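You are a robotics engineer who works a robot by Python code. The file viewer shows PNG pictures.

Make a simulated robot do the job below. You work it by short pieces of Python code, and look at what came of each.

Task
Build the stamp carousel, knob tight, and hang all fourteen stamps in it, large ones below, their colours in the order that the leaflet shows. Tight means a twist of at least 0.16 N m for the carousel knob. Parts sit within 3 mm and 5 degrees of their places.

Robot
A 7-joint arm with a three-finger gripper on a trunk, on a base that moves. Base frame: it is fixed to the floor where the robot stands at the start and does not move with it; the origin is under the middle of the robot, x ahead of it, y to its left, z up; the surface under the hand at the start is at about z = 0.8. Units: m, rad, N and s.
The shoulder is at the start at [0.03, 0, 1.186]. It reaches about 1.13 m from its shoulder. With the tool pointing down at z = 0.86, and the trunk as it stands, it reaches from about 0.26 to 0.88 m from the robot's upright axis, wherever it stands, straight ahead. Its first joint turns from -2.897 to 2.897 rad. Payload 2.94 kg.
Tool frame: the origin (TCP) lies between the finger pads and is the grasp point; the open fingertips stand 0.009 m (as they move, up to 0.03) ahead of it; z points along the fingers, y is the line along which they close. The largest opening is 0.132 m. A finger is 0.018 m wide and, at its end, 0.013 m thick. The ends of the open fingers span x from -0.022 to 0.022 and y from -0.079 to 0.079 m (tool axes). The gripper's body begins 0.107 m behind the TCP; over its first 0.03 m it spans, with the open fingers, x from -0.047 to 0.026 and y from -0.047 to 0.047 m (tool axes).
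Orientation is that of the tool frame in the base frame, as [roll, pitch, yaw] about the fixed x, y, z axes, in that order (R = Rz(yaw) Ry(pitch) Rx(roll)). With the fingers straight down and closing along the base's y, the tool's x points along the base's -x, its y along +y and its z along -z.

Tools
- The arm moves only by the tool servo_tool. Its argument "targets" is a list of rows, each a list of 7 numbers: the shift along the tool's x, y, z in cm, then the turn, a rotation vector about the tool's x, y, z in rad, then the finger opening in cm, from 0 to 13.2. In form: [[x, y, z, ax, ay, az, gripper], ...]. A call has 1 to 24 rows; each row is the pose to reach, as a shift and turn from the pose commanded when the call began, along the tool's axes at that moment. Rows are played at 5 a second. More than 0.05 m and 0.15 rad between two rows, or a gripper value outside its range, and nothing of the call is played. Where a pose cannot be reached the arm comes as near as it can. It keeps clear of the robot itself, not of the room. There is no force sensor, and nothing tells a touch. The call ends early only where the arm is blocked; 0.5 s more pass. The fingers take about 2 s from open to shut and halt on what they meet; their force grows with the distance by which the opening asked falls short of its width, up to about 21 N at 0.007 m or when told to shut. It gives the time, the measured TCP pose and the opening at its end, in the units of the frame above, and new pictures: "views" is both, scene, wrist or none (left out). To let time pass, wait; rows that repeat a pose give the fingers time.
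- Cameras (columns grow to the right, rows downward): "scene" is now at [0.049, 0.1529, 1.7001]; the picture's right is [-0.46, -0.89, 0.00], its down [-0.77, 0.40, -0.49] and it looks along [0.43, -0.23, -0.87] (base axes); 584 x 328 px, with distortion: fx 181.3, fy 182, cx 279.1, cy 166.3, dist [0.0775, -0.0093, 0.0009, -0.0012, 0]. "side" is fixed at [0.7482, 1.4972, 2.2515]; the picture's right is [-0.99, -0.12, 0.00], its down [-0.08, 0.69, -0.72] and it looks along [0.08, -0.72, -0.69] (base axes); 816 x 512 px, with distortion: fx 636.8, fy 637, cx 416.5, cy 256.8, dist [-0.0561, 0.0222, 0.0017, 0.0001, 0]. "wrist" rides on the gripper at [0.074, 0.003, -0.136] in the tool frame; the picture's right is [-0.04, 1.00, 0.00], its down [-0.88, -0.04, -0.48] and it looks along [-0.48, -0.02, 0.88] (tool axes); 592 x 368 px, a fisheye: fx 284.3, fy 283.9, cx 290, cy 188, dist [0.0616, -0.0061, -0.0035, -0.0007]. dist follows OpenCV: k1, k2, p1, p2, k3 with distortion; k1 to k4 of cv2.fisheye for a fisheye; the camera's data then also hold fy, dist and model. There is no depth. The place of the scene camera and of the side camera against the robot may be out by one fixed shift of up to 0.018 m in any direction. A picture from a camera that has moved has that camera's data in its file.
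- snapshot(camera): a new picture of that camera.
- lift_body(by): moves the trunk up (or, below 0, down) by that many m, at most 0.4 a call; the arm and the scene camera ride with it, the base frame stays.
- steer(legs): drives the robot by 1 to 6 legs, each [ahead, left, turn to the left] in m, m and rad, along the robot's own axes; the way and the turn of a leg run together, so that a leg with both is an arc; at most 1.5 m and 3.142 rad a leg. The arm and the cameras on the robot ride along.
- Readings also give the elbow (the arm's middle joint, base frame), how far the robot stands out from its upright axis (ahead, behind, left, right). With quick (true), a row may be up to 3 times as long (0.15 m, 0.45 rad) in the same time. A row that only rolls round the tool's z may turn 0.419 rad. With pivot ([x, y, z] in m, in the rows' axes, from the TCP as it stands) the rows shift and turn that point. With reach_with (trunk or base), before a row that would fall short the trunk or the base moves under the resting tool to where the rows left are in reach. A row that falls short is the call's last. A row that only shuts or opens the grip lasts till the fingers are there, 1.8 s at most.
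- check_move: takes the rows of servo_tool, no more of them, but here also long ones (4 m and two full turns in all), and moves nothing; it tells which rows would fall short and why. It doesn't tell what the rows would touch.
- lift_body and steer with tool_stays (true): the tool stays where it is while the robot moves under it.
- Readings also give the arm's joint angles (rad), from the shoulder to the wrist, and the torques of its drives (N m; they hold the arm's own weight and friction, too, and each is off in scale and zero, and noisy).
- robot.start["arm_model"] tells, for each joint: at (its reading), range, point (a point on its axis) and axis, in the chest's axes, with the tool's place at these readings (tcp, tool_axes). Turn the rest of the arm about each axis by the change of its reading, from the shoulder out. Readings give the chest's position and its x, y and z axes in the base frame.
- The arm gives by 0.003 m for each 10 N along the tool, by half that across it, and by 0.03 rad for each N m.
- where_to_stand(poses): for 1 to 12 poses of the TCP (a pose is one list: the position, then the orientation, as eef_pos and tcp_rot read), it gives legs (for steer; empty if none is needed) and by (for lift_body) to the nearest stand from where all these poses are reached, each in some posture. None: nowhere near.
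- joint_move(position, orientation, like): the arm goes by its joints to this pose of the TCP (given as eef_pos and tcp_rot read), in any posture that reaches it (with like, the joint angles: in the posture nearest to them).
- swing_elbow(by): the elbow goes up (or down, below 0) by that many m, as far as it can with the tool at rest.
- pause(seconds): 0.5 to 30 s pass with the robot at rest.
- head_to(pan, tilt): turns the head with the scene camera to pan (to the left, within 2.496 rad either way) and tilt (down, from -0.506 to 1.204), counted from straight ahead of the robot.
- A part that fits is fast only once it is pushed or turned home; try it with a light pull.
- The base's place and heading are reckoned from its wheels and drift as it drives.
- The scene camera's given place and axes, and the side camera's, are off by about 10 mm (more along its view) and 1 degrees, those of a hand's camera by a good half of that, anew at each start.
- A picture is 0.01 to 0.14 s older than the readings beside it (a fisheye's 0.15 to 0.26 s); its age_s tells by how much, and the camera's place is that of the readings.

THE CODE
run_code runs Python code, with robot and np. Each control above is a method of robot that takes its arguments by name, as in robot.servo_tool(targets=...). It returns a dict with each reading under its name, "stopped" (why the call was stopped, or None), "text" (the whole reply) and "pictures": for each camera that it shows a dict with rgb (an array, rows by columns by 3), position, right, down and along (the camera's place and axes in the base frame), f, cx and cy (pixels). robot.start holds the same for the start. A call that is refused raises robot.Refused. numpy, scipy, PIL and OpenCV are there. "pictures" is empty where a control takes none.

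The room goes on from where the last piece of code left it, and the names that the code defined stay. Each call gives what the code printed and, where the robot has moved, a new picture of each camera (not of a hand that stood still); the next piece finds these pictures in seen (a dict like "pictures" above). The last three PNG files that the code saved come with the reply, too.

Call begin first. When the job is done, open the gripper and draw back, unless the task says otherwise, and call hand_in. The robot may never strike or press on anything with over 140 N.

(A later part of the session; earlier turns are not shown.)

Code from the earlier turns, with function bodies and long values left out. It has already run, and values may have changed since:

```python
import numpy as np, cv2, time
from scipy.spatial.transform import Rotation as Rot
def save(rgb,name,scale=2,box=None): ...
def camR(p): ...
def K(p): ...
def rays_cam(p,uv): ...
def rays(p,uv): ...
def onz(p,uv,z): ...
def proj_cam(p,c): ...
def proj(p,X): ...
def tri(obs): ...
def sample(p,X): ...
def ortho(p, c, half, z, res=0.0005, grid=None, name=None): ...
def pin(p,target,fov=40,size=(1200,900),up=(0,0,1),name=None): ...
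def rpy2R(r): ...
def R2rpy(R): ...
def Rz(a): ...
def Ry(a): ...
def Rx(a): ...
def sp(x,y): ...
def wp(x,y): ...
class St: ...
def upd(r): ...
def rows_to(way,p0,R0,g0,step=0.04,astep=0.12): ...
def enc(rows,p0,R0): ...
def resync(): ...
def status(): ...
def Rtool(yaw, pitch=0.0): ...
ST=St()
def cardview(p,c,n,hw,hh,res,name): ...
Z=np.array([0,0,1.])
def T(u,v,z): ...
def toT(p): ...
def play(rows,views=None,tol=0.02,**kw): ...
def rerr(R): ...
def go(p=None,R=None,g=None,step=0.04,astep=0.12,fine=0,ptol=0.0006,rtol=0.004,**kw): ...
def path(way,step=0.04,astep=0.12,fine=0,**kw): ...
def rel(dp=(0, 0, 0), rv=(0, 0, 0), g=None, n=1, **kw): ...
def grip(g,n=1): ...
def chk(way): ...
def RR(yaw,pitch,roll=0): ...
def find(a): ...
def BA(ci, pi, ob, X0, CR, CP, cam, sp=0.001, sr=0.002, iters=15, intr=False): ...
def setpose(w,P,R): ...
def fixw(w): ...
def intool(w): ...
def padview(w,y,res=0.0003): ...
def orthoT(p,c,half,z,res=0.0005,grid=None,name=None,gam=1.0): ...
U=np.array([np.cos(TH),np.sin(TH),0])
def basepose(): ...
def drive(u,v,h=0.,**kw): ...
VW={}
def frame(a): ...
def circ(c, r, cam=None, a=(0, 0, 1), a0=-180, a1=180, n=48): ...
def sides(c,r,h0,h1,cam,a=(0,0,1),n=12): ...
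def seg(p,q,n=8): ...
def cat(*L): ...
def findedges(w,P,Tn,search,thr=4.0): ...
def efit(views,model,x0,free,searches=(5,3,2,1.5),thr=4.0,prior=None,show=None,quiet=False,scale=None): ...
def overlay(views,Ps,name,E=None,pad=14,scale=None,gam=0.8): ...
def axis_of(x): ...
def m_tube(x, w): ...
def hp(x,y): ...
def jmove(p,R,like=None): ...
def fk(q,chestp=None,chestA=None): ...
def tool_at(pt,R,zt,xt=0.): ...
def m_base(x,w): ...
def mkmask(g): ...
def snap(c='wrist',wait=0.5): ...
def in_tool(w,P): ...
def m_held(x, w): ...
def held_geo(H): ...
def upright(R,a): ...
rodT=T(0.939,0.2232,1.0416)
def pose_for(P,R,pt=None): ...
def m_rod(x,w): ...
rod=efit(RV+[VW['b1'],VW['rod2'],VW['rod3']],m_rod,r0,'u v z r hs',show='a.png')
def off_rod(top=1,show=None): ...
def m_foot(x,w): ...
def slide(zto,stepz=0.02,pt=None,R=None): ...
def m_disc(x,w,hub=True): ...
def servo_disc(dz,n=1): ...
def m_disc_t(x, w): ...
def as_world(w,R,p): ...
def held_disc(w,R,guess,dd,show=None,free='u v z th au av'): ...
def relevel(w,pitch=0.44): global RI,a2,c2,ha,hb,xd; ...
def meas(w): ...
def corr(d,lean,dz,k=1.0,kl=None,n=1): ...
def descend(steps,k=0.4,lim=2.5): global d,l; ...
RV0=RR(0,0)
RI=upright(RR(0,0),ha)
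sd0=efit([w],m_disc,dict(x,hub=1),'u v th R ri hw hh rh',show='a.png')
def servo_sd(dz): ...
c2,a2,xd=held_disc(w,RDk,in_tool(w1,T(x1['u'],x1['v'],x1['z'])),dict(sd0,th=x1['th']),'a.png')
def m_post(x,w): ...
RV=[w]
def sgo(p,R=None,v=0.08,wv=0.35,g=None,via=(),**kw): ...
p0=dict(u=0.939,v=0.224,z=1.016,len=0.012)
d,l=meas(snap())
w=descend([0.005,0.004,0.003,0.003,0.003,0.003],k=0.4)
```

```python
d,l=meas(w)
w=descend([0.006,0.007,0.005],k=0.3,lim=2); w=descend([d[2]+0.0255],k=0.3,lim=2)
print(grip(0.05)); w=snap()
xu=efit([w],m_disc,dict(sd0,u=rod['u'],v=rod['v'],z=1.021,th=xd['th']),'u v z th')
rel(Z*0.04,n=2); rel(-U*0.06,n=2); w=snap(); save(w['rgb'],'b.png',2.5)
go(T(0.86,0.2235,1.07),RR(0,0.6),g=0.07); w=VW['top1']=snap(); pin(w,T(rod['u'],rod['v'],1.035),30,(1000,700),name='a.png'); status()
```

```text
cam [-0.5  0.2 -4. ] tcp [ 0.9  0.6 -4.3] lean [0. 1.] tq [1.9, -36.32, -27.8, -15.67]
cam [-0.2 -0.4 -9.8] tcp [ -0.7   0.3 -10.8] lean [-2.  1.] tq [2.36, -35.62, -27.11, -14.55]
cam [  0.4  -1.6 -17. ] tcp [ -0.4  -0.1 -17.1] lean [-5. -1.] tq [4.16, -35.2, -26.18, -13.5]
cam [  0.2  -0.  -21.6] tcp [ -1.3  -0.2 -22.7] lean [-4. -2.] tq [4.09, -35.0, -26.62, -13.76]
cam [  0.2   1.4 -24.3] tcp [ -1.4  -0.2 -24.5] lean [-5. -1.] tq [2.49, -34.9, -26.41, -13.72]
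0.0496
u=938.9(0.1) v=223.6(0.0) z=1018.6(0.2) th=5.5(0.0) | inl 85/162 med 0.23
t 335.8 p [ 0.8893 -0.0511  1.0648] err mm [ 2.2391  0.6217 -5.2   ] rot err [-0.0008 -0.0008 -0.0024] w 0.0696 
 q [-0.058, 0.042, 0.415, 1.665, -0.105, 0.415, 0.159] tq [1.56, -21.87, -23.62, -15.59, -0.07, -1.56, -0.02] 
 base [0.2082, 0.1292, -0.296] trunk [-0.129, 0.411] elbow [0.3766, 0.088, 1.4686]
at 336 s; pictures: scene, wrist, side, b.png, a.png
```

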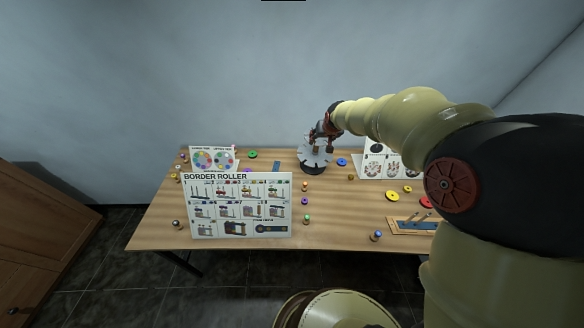

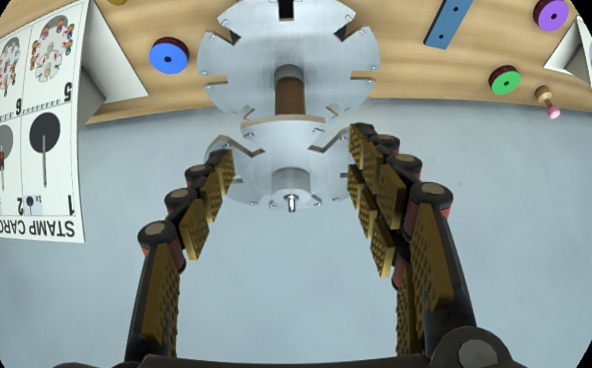

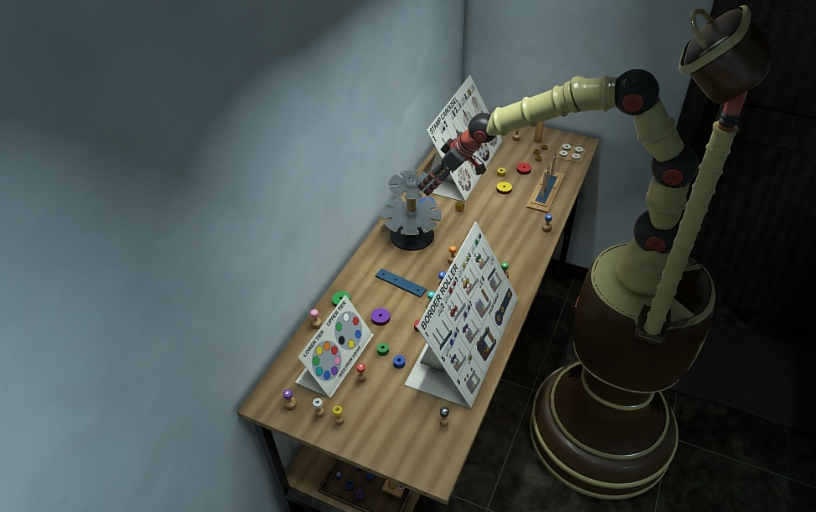

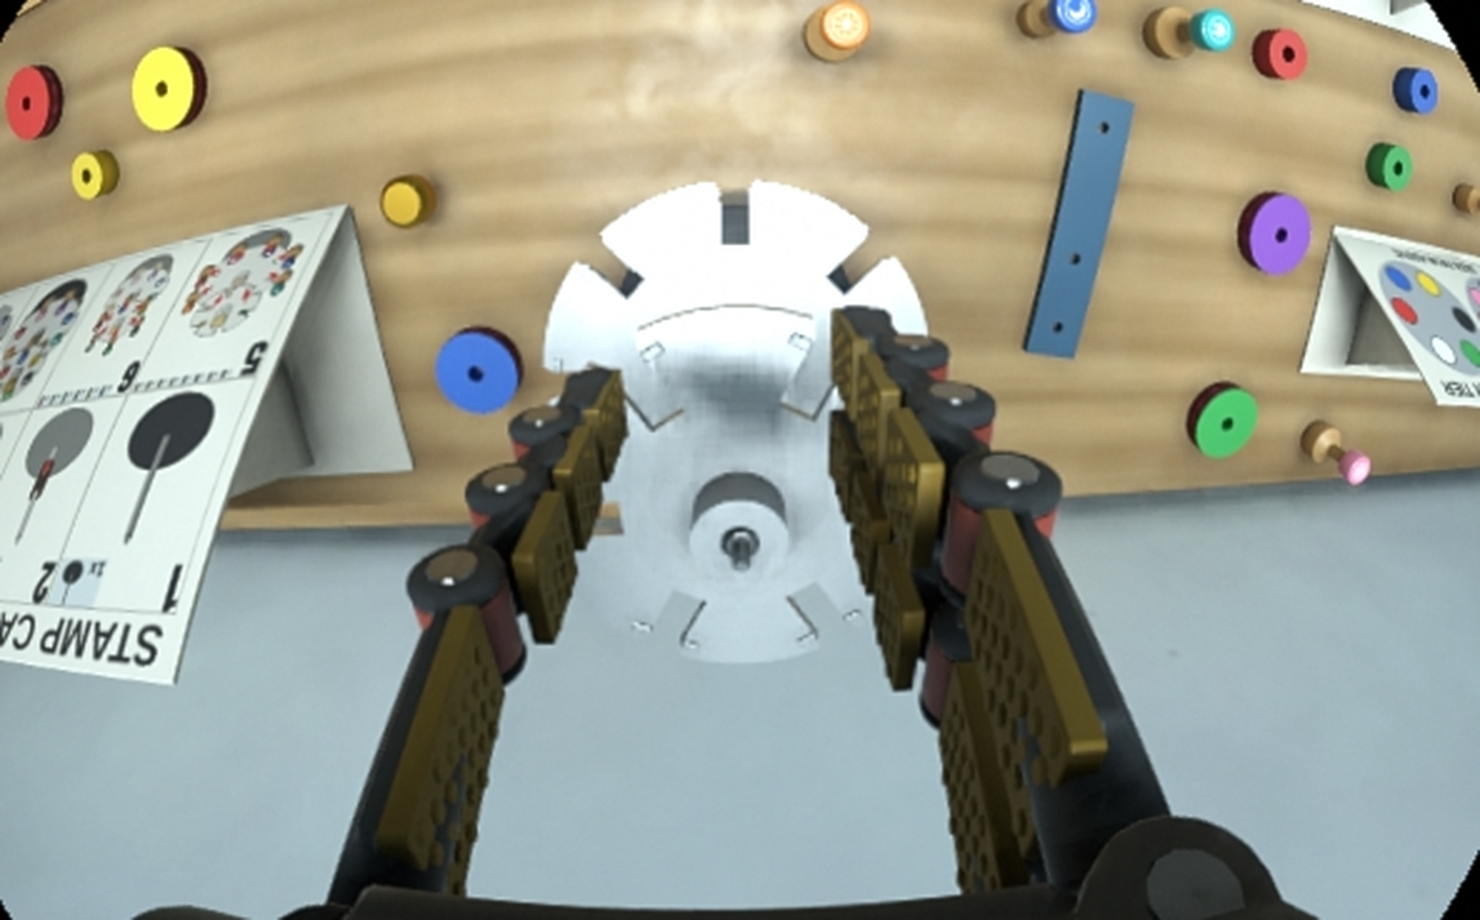

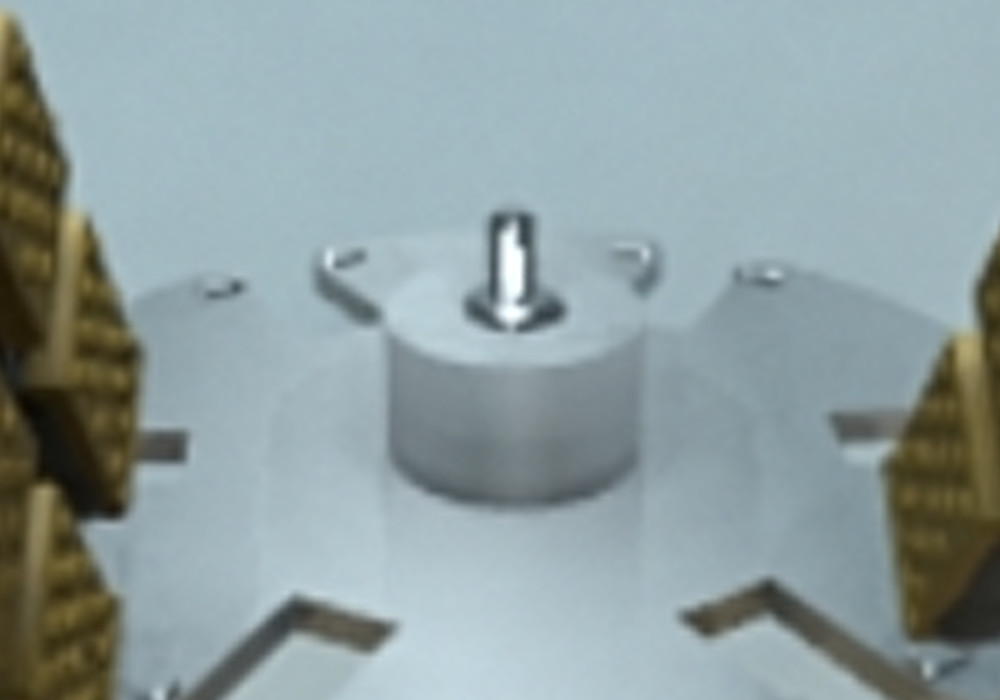

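```python
go(T(0.78,0.16,1.09),RR(0,0.4))
go(T(0.79,0.06,0.865),RR(-0.15,0.5)); w=VW['k0']=snap(); status()
pin(w,T(0.85,0.04,0.812),22,(800,700),name='a.png')
go(T(0.78,0.06,0.95),RR(-0.1,0.3))
go(T(0.835,0.055,0.94),RR(0,0.0),g=0.05); w=VW['k1']=snap()
pin(w,T(0.85,0.04,0.812),18,(800,700),up=U,name='b.png')
```

```text
t 340.0 p [ 0.7715 -0.1858  0.8674] err mm [ 1.315  -0.0177  2.4   ] rot err [-0.0028  0.0014 -0.0038] w 0.0696 
 q [0.237, 0.119, 0.668, 1.745, 0.279, 0.108, -0.337] tq [1.93, -22.67, -23.48, -11.81, 0.06, -1.14, -0.07] 
 base [0.2082, 0.1292, -0.296] trunk [-0.129, 0.411] elbow [0.42, 0.0126, 1.4202]
at 343 s; pictures: scene, wrist, side, a.png, b.png
```

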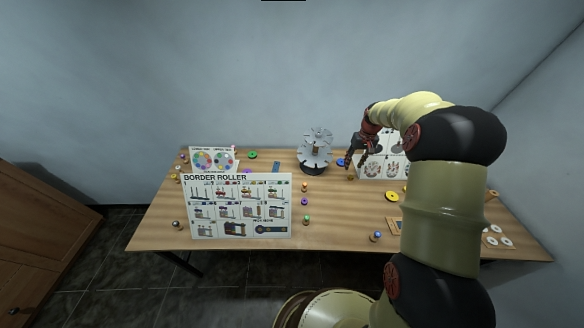

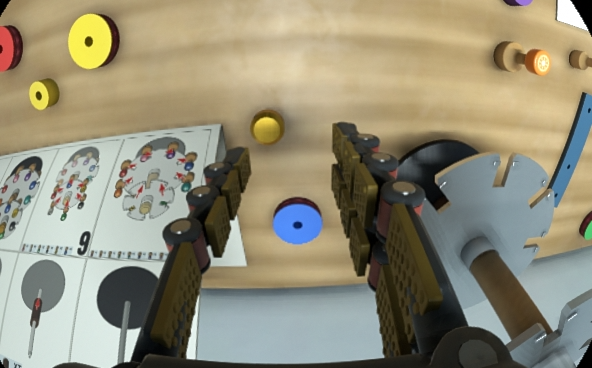

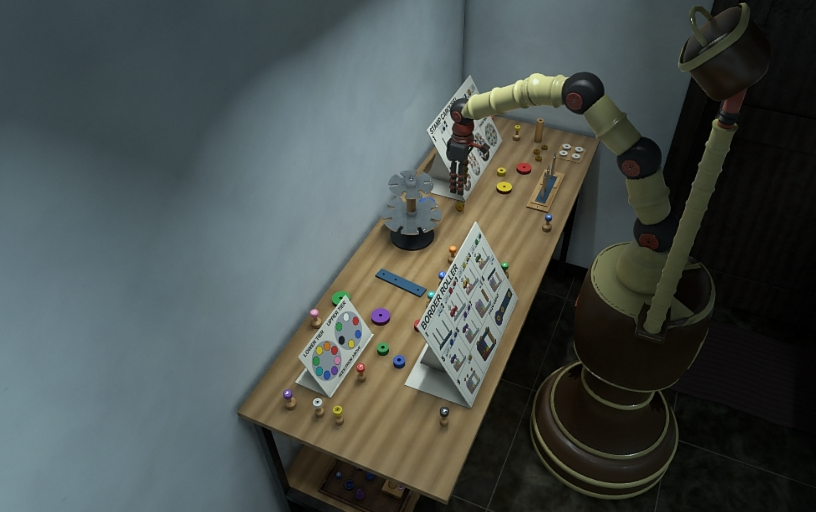

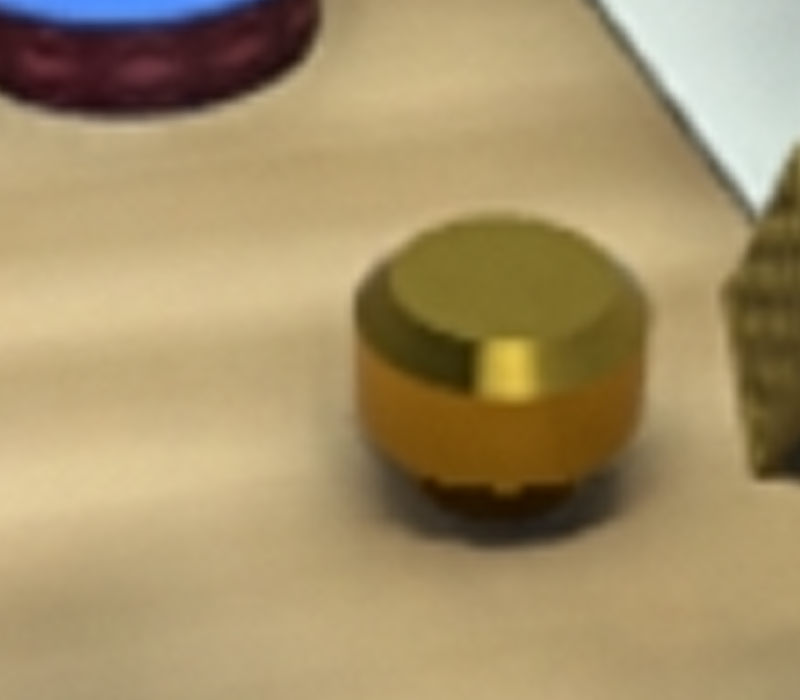

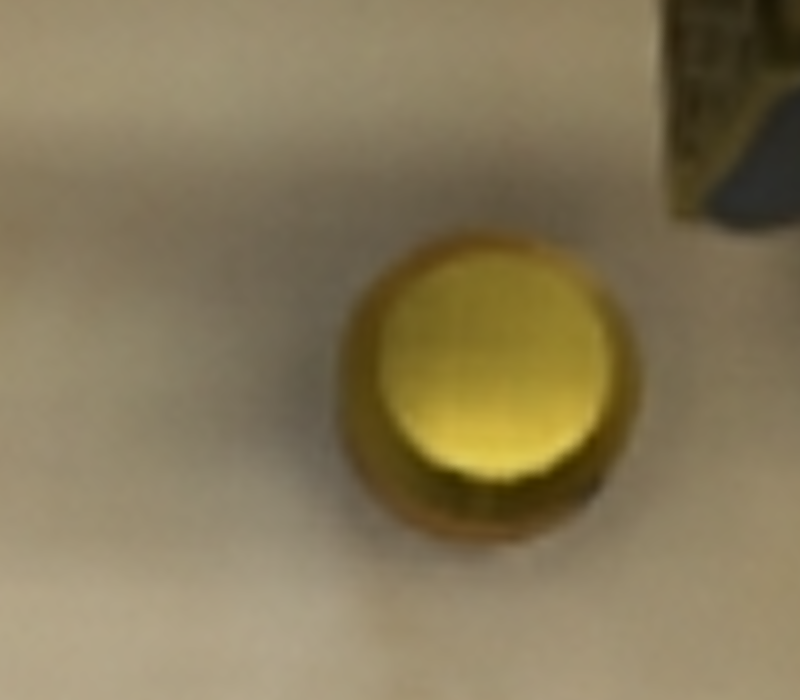

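```python
def m_knob(x,w):
    cam=w['position']; a=axis_of(x); c=T(x['u'],x['v'],x['z'])
    L=[circ(c+a*x['h'],x['rt'],cam,a,n=24),circ(c+a*x['h1'],x['r'],cam,a,-125,125,24),circ(c+a*x['h0'],x['r'],cam,a,-85,85,16)]
    if x.get('neck',0): L.append(circ(c,x['rn'],cam,a,-50,50,6))
    return cat(*L)
c_=toT(onz(VW['k1'],np.array([266,127.]),0.825)); print(c_)
K0=dict(u=c_[0],v=c_[1],z=0.8005,h=0.025,h1=0.021,h0=0.011,r=0.0155,rt=0.012,rn=0.009)
kn=efit([VW['k1']],m_knob,K0,'u v r rt')
kn=efit([VW['k0'],VW['k1'],VW['low1']][:2],m_knob,kn,'u v r rt h h1 h0',searches=(6,4,3,2),show='a.png')
efit([VW['k0']],m_knob,dict(kn,neck=1),'u v r rt h1 h0 rn',show='b.png')
```

```text
[0.8421 0.0308 0.825 ]
u=844.5(0.1) v=31.1(0.1) r=16.0(0.1) rt=12.0(0.1) | inl 57/64 med 0.10
u=845.0(0.1) v=30.7(0.1) r=16.0(0.1) rt=12.1(0.1) h=23.4(0.2) h1=19.1(0.2) h0=6.9(0.3) | inl 94/128 med 0.27
u=844.7(0.1) v=30.0(0.1) r=16.0(0.1) rt=12.1(0.1) h1=19.3(0.2) h0=7.1(0.2) rn=8.1(0.4) | inl 59/70 med 0.10
at 343 s; pictures: a.png, b.png
```

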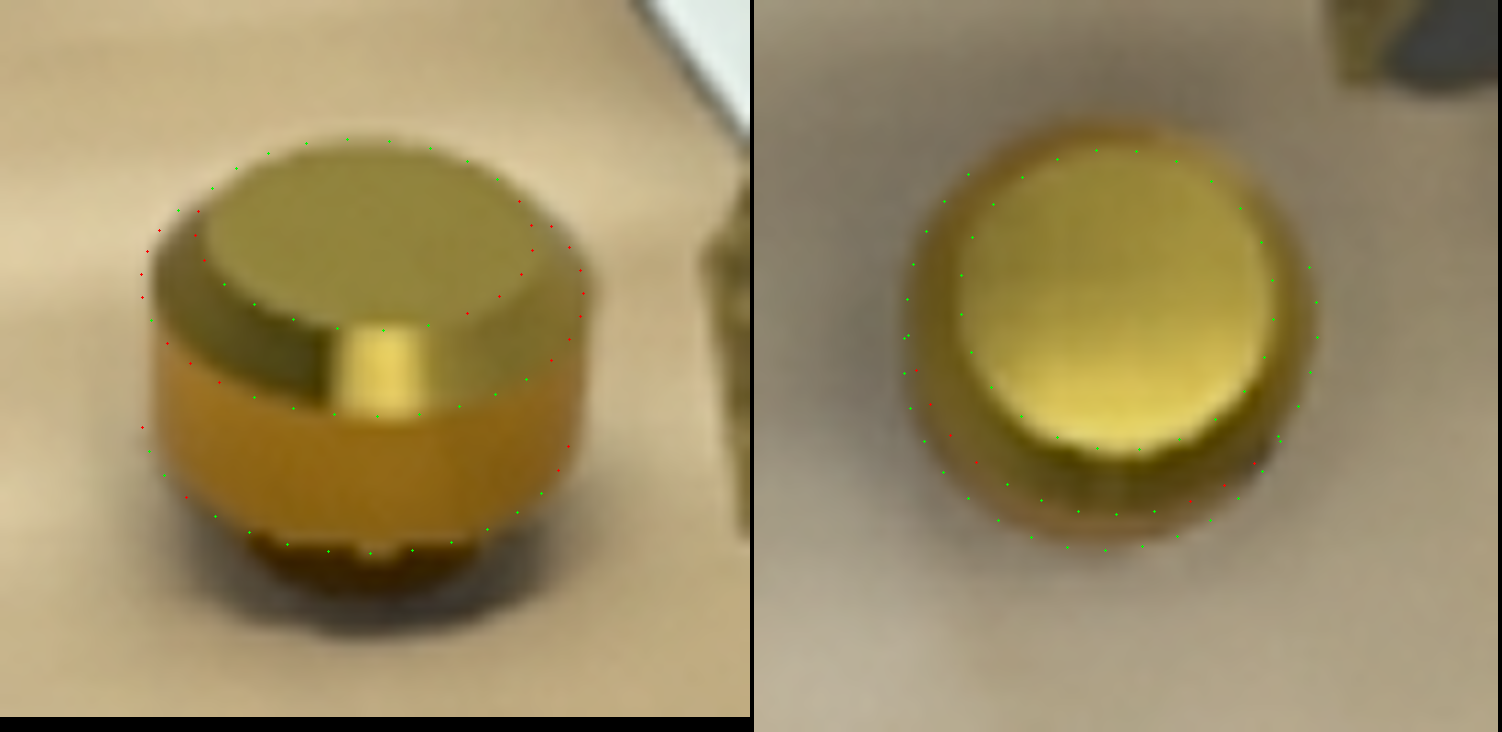

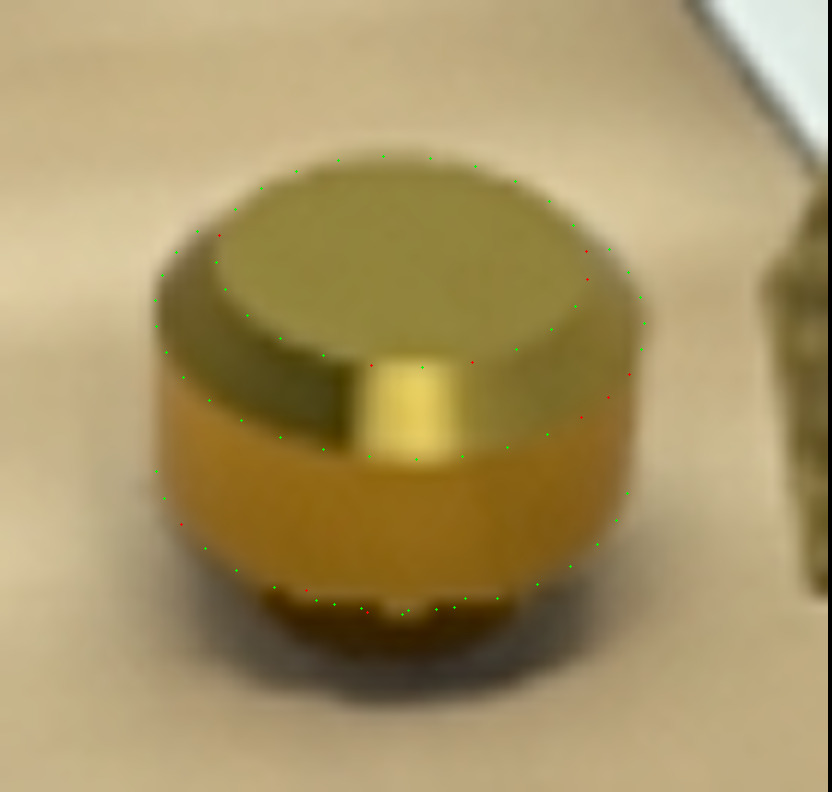

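```python
kn.update(h=0.024,h1=0.020,h0=0.008,r=0.016,rt=0.012,z=0.8002)
RK=RR(-0.4,0)
go(T(0.8448,0.0307,0.875),RK,g=0.046,fine=1)
def servo_k(dz):
    w=snap(); x=efit([w],m_knob,kn,'u v',quiet=True)
    d=T(x['u'],x['v'],x['z']+0.033+dz)-w['cp']
    print('knob',np.round(np.array([x['u'],x['v'],x['z']])*1e3,1),'inl',x['_n'],'to go',np.round(toT(d)*1e3,1),ST.r['joint torques'][:4]); return d,w,x
d,w,x=servo_k(0.012); rel(d,n=2)
d,w,x=servo_k(0.0); rel(d)
d,w,x=servo_k(0.0)
if np.linalg.norm(d[:2])>0.0012: rel(d*[1,1,0]); d,w,x=servo_k(0.0)
wk0=w
def held_knob(w,g,show=None,free='u v z au av'):
    w2=as_world(w,RV0,np.zeros(3)); g=toT(RV0@g)
    x=efit([w2],m_knob,dict(kn,u=g[0],v=g[1],z=g[2],au=0,av=0),free,show=show,prior=dict(z=0.0003,au=0.01,av=0.01))
    return RV0.T@T(x['u'],x['v'],x['z']),RV0.T@axis_of(x)
g0=in_tool(w,T(x['u'],x['v'],x['z'])); print(held_knob(w,g0,free='u v z'))
print(grip(0.0)); rel(Z*0.03,n=2); w=snap()
hb,ha=held_knob(w,g0,'a.png'); print(hb,ha)
```

```text
knob [845.1  29.6 800.2] inl 57 to go [ -1.2  -0.2 -29.4] [2.21, -31.39, -25.34, -13.29]
knob [844.8  30.7 800.2] inl 48 to go [ -1.3   0.6 -11.6] [1.33, -32.47, -25.42, -12.53]
knob [845.1  30.  800.2] inl 50 to go [0.1 0.2 0.4] [1.78, -32.5, -24.98, -12.18]
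u=-0.7(0.2) v=0.3(0.0) z=-30.5(0.4) | inl 54/64 med 0.12
(array([0.0007, 0.0003, 0.0305]), array([ 0.,  0., -1.]))
0.0312
u=-0.8(0.2) v=0.1(0.2) z=-31.2(0.4) au=5.5(5.8) av=-1.0(7.2) | inl 43/64 med 0.10
[0.0008 0.0001 0.0312] [-0.0055 -0.001  -1.    ]
at 351 s; pictures: scene, wrist, side, a.png
```

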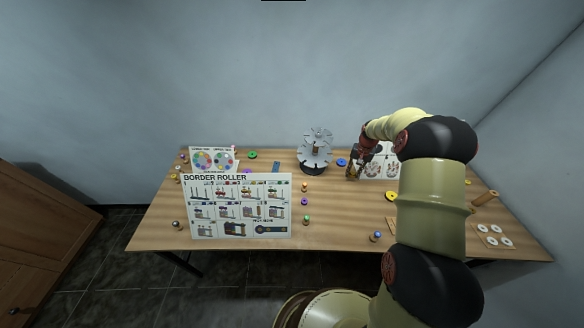

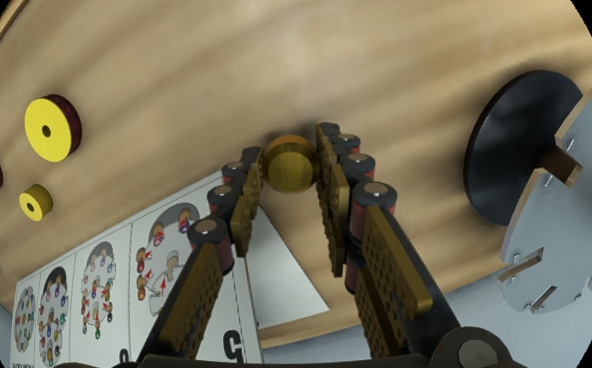

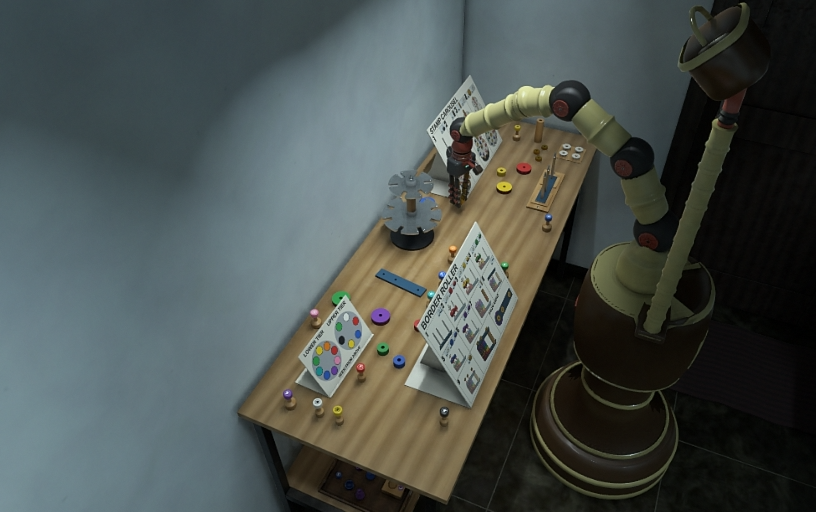

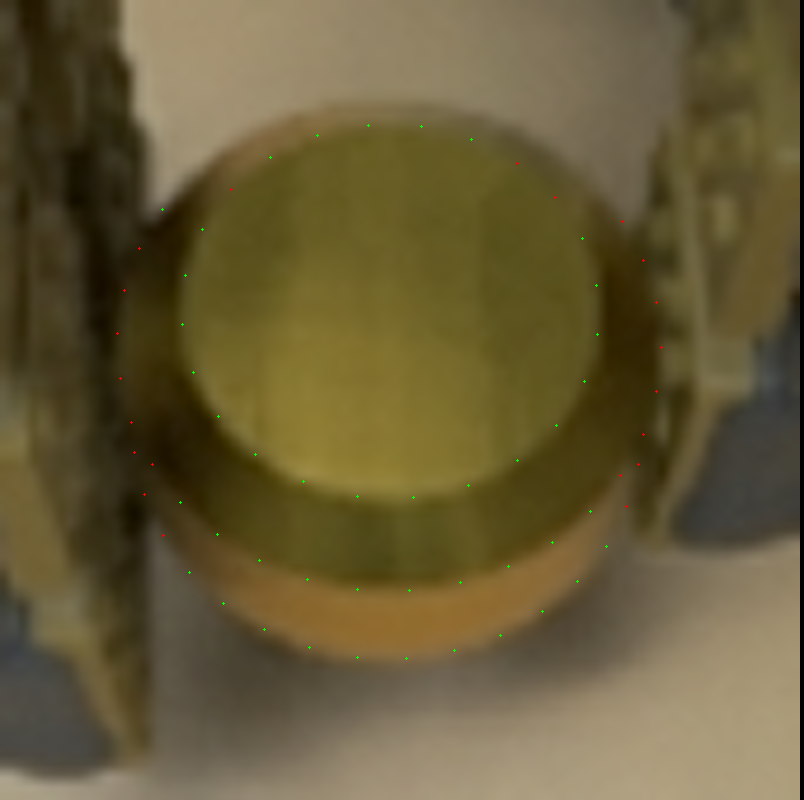

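```python
hb=np.array([0.0001,0.0002,0.0324]); ha=np.array([0,0,-1.]); RI=RV0
sgo(T(0.83,0.08,1.125),RV0,v=0.12,via=[T(0.83,0.05,0.95)])
sgo(pose_for(T(rod['u'],rod['v'],1.08),RV0),RV0,v=0.1)
def disc_off(show=None,w=None):
    global xu
    w=w or snap(); x=efit([w],m_disc,dict(xu,u=rod['u'],v=rod['v'],z=1.0205,low=0),'u v z th',quiet=True,show=show,prior=dict(z=0.0004),searches=(4,3,2,1.5)); xu=dict(xu,th=x['th'])
    P=toT(w['cp']+w['cR']@hb); d=P-[x['u'],x['v'],x['z']]
    lean=toT((w['cR']+w['tR'])/2@ha)[:2]
    print('disc %.1f %.1f %.1f th %.3f inl %d'%(x['u']*1e3,x['v']*1e3,x['z']*1e3,x['th']*100,x['_n']),'| knob-disc',np.round(d*1e3,1),'tcp',np.round((toT(w['tp']+w['tR']@hb)-[rod['u'],rod['v'],1.0205])*1e3,1),'lean',np.round(lean*1e3),'q7',ST.r['joint angles'][6],'tq',ST.r['joint torques'])
    return d,lean,w
d,l,w=disc_off('a.png')
def twist(a,dz=0.,n=None,dxy=(0,0),g=None):
    # a>0: clockwise seen from above
    n=n or max(1,int(np.ceil(abs(a)/0.14))); g=ST.g if g is None else g
    dp=ST.R.T@T(dxy[0],dxy[1],dz)*100; ax=ST.R.T@(-Z)
    rows=[[float(x) for x in list(dp*i/n)+list(ax*a*i/n)+[g*100]] for i in range(1,n+1)]
    r=upd(robot.servo_tool(targets=rows)); ST.g=g; resync()
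    if 'out of reach' in r['text']: print(r['text'][:600])
    return r
for a in (0.7,0.3,0.3,-1.3,-1.3,-1.3):
    twist(a); print(ST.r['joint torques'][6],end=' '); d,l,w=disc_off()
tq=[]
for i in range(8): upd(robot.pause(seconds=0.5)); tq.append(ST.r['joint torques'][6])
print(tq)
```

```text
disc 939.2 223.2 1020.8 th 0.556 inl 74 | knob-disc [ 3.2  1.  59.9] tcp [ 2.8  0.5 59.2] lean [-5. -3.] q7 0.051 tq [1.87, -35.58, -26.82, -15.6, 0.06, 0.0, -0.09]
-0.05 disc 938.3 222.7 1020.1 th 0.556 inl 72 | knob-disc [ 2.4  0.8 58.7] tcp [-0.2 -0.2 59.9] lean [-7.  5.] q7 0.75 tq [2.31, -36.0, -27.35, -14.94, -0.01, -0.13, -0.07]
0.0 disc 936.9 221.9 1020.7 th 0.560 inl 79 | knob-disc [ 1.3  0.5 59. ] tcp [ 0.7 -0.9 58.9] lean [-1.  5.] q7 1.052 tq [1.56, -35.23, -27.73, -15.75, -0.01, 0.04, -0.13]
-0.1 disc 938.2 223.2 1020.3 th 0.557 inl 87 | knob-disc [ 1.6 -0.2 60.1] tcp [ 1.3 -1.1 60.4] lean [5. 8.] q7 1.353 tq [1.97, -35.06, -27.16, -15.2, 0.0, -0.09, -0.08]
-0.01 disc 937.0 223.2 1020.4 th 0.553 inl 85 | knob-disc [ 1.2 -0.3 59.8] tcp [ 1.8 -0.7 59.5] lean [-7.  6.] q7 0.054 tq [1.52, -34.69, -27.37, -16.13, -0.03, 0.08, -0.02]
-0.06 disc 937.1 224.0 1021.2 th 0.560 inl 83 | knob-disc [ 2.2 -0.5 59.5] tcp [ 2.2 -0.1 59.7] lean [-10. -10.] q7 -1.251 tq [2.01, -35.4, -26.84, -15.56, 0.03, -0.04, -0.06]
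0.05 disc 935.9 222.8 1021.9 th 0.557 inl 74 | knob-disc [ 3.1 -0.2 59. ] tcp [ 2.8 -0.4 57.6] lean [ 7. -9.] q7 -2.552 tq [1.68, -35.08, -27.65, -15.52, -0.12, 0.13, 0.08]
[0.01, -0.1, -0.08, -0.13, -0.07, -0.09, -0.05, -0.05]
at 375 s; pictures: scene, wrist, side, a.png
```

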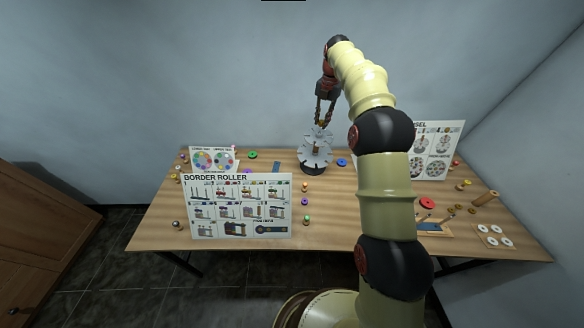

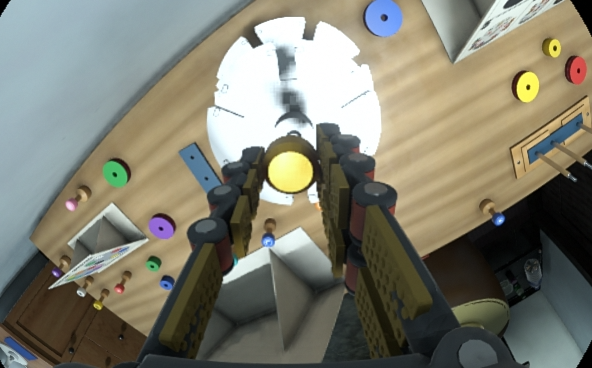

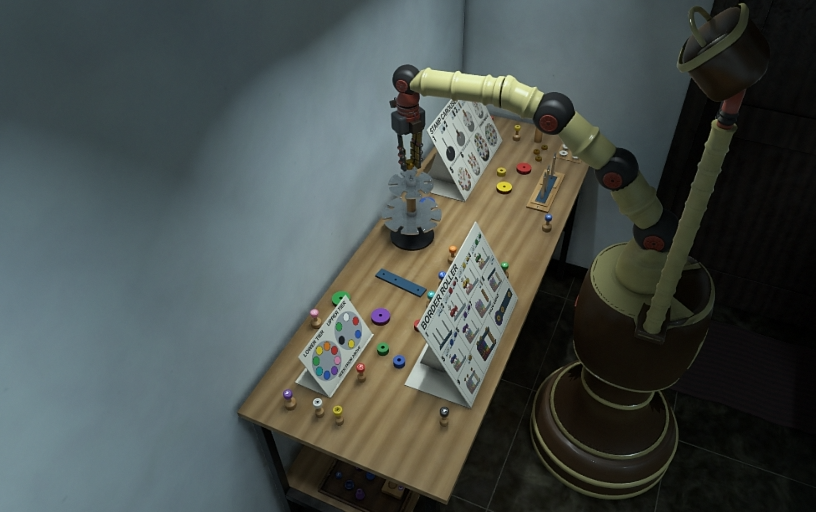

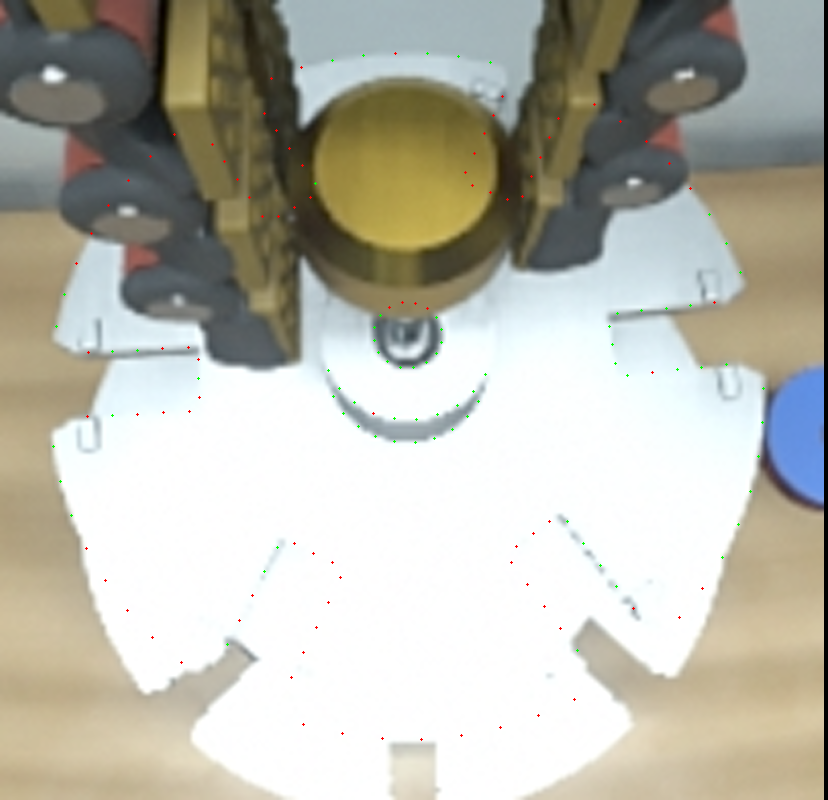

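```python
rod.update(u=0.9376,v=0.2231)
corr(d,l,-0.012,0.8); d,l,w=disc_off()
corr(d,l,-0.007,0.7); d,l,w=disc_off()
corr(d,l,-0.004,0.7); d,l,w=disc_off('a.png')
corr(d,l,0.0345-d[2],0.7); d,l,w=disc_off()
sd=snap('side',0); u0=proj(sd,rodT); save(sd['rgb'],'b.png',10,(u0[0]-40,u0[1]-40,u0[0]+40,u0[1]+30))
```

```text
disc 936.3 223.6 1020.8 th 0.557 inl 68 | knob-disc [ 0.5 -0.4 46.8] tcp [-0.2  0.6 46.4] lean [-0.  0.] q7 -2.546 tq [1.59, -35.52, -27.07, -15.56, -0.04, -0.09, -0.05]
disc 937.3 223.0 1020.5 th 0.557 inl 68 | knob-disc [-0.3 -0.3 40.3] tcp [-1.2  0.3 39.8] lean [-1.  1.] q7 -2.546 tq [1.85, -34.87, -27.99, -15.88, -0.05, 0.08, -0.1]
disc 935.6 222.4 1021.0 th 0.556 inl 67 | knob-disc [-0.6 -1.2 36.1] tcp [-0.3 -0.4 36. ] lean [0. 1.] q7 -2.548 tq [1.88, -34.69, -28.04, -16.03, -0.01, 0.03, -0.02]
disc 935.9 222.6 1022.0 th 0.557 inl 67 | knob-disc [-0.1 -0.1 34. ] tcp [-0.8  0.5 34. ] lean [0. 1.] q7 -2.546 tq [1.48, -35.12, -27.57, -15.63, -0.09, 0.07, -0.01]
at 379 s; pictures: scene, wrist, side, a.png, b.png
```

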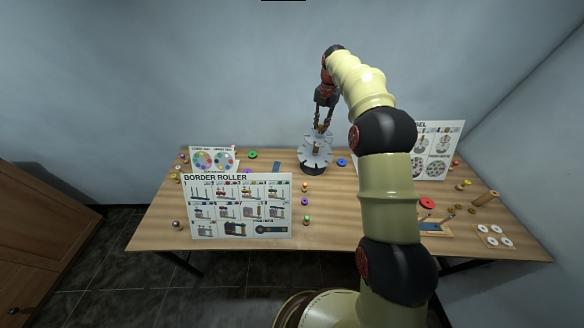

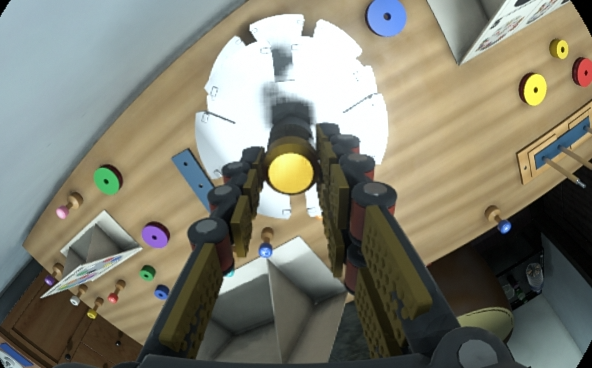

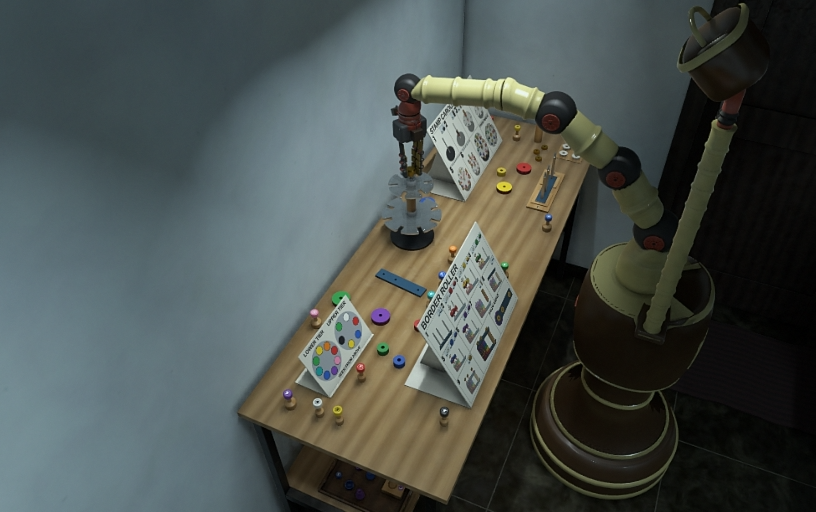

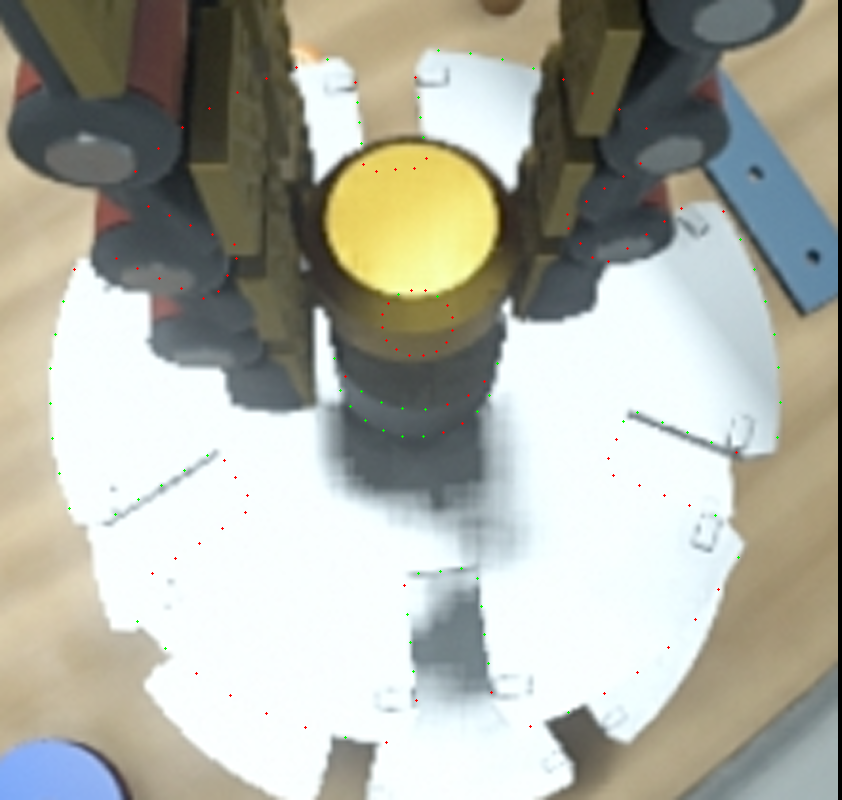

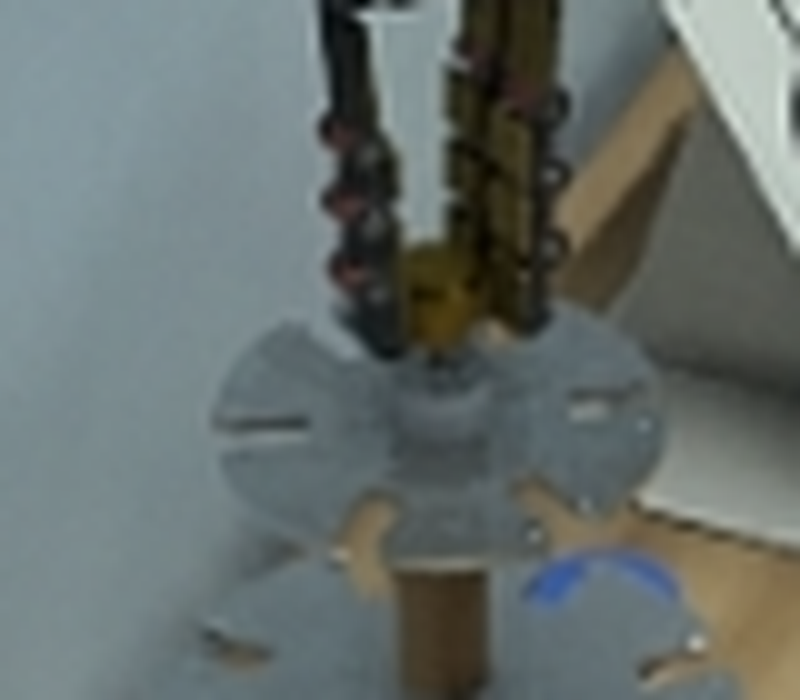

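```python
def tqavg(n=3):
    t=[ST.r['joint torques']]
    for i in range(n-1): upd(robot.pause(seconds=0.5)); t.append(ST.r['joint torques'])
    return np.mean(t,0)
def jac():
    q=np.array(ST.r['joint angles']); P0,R0,_=fk(q); J=np.zeros((6,7))
    for i in range(7):
        dq=np.zeros(7); dq[i]=1e-5; P1,R1,_=fk(q+dq); J[:3,i]=(P1-P0)/1e-5; J[3:,i]=Rot.from_matrix(R1@R0.T).as_rotvec()/1e-5
    return J
def force(t,t0):
    # force on the tool from the change of the torques (table axes)
    J=jac()[:3]; wgt=np.array([1/.35,1/.45,1/.35,1/.35,1/.08,1/.1,0])
    F=np.linalg.lstsq((J*wgt).T,-(t-t0)*wgt,rcond=None)[0]; return toT(F)
TQ0=tqavg(4); print(TQ0)
for i in range(9):
    rel(-Z*0.0012); d,l,w=disc_off(); F=force(tqavg(2),TQ0); print('   F',np.round(F,1))
    if F[2]>3: break
```

```text
[  1.635  -35.0975 -27.5425 -15.64    -0.0425   0.0225  -0.025 ]
disc 936.4 223.0 1020.8 th 0.558 inl 65 | knob-disc [-0.6  0.1 32.7] tcp [-0.6  1.1 32.7] lean [-1.  0.] q7 -2.546 tq [2.11, -34.99, -27.8, -16.03, -0.02, -0.03, -0.07]
   F [-0.1  0.  -0. ]
disc 936.7 221.4 1020.9 th 0.556 inl 67 | knob-disc [-0.8  0.1 32. ] tcp [-2.4  0.2 32.6] lean [-0.  1.] q7 -2.546 tq [1.74, -34.68, -27.62, -15.51, -0.04, 0.1, -0.03]
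   F [0.5 0.  0.4]
disc 936.1 223.4 1021.1 th 0.555 inl 69 | knob-disc [-0.6  0.3 30. ] tcp [-1.4  1.2 29.9] lean [-2.  1.] q7 -2.546 tq [1.56, -35.87, -27.41, -14.81, -0.02, 0.5, -0.05]
   F [ 2.  -0.  -0.5]
disc 935.3 222.5 1021.1 th 0.559 inl 71 | knob-disc [-0.6  0.4 29.2] tcp [-1.4 -0.4 28.9] lean [-4.  0.] q7 -2.546 tq [1.84, -34.66, -25.88, -14.31, -0.09, 0.67, -0.09]
   F [2.6 0.4 1.3]
disc 936.5 222.2 1021.5 th 0.557 inl 70 | knob-disc [-0.6  0.5 28.1] tcp [-1.4  1.5 28.7] lean [-3.  1.] q7 -2.546 tq [1.99, -34.65, -26.44, -14.64, -0.06, 0.74, -0.11]
   F [2.5 0.3 0.8]
disc 936.5 223.6 1020.7 th 0.557 inl 75 | knob-disc [-0.4  0.5 27.2] tcp [-0.6  0.7 27.1] lean [-0. -0.] q7 -2.546 tq [1.8, -34.68, -27.46, -16.25, -0.08, -0.03, -0.08]
   F [-0.3  0.3 -0.2]
disc 936.2 222.8 1020.8 th 0.557 inl 74 | knob-disc [ 0.1  0.3 25.7] tcp [-1.   1.  26.7] lean [ 1. -0.] q7 -2.546 tq [1.32, -35.94, -28.55, -16.75, 0.1, -0.17, 0.0]
   F [-0.9 -0.6 -1.5]
disc 937.1 222.3 1020.1 th 0.558 inl 71 | knob-disc [ 0.   0.3 25.5] tcp [-1.   1.  26.7] lean [-2.  0.] q7 -2.545 tq [1.5, -33.73, -25.7, -13.98, 0.19, 0.44, -0.03]
   F [ 2.  -0.6  2.6]
disc 937.2 222.4 1020.2 th 0.558 inl 71 | knob-disc [ 0.1  0.4 25.4] tcp [-1.   1.  26.6] lean [-2.  0.] q7 -2.545 tq [1.56, -31.55, -23.86, -12.65, 0.09, 0.64, -0.07]
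   F [ 2.4 -0.4  5. ]
at 394 s; pictures: scene, wrist, side
```

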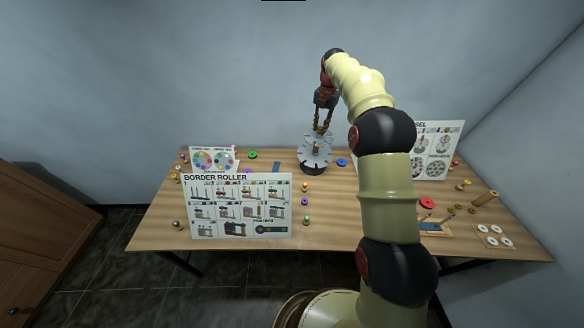

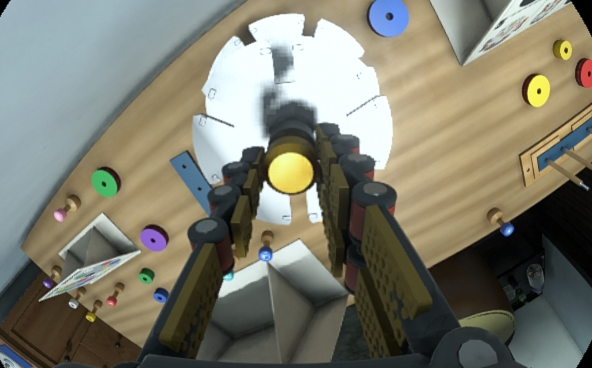

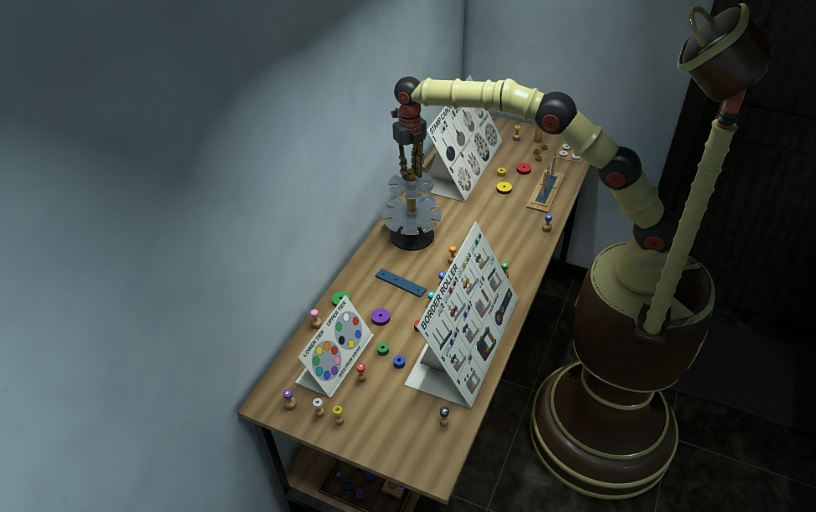

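```python
def turn_step(a,dz=-0.0001,dxy=(0,0)):
    twist(a,dz,dxy=dxy); t1=ST.r['joint torques']; w=snap(); x=efit([w],m_disc,dict(xu,u=rod['u']-0.0007,v=rod['v'],z=1.0205,low=0),'u v z th',quiet=True,prior=dict(z=0.0004),searches=(4,3,2,1.5)); xu['th']=x['th']
    d=toT(w['cp']+w['cR']@hb)-[x['u'],x['v'],x['z']]; t=(tqavg(2)*2+np.array(t1))/3; F=force(t,TQ0)
    print('q7 %.2f'%ST.r['joint angles'][6],'knob-disc',np.round(d*1e3,1),'tcp z %.1f'%((ST.p[2]-hb[2]-1.0205)*1e3),'th %.3f'%(x['th']*100),'F',np.round(F,1),'twist %.2f'%(t[6]+0.05))
    return F,t[6]+0.05,w
for i in range(8):
    F,tw,w=turn_step(0.65,-0.0001 if F[2]>3 else -0.0004,dxy=np.clip(F[:2]*0.0001,-0.0004,0.0004))
    if abs(tw)>0.14: break
```

```text
q7 -1.90 knob-disc [ 0.2  0.5 25.6] tcp z 26.5 th 0.555 F [3.4 0.1 4.6] twist -0.00
q7 -1.25 knob-disc [ 0.3  0.6 25.4] tcp z 25.1 th 0.561 F [ 3.2 -0.6  3. ] twist 0.05
q7 -0.60 knob-disc [ 0.2  0.6 25.4] tcp z 24.9 th 0.558 F [ 2.9 -0.4  4.6] twist 0.00
q7 0.05 knob-disc [ 0.2  0.4 25.4] tcp z 26.0 th 0.557 F [-0.3 -2.5  4.8] twist 0.02
q7 0.70 knob-disc [ 0.3  0.4 25.1] tcp z 25.9 th 0.558 F [ 2.2 -2.8  4.6] twist 0.06
q7 1.35 knob-disc [ 0.3  0.4 24.9] tcp z 25.5 th 0.552 F [-0.9 -2.4  4.6] twist -0.01
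q7 2.00 knob-disc [ 0.3  0.3 24.9] tcp z 25.4 th 0.554 F [-1.1 -0.1  4.8] twist 0.02
q7 2.65 knob-disc [ 0.1  0.3 24.7] tcp z 23.6 th 0.557 F [-1.5 -0.3  5. ] twist 0.01
at 413 s; pictures: scene, wrist, side
```

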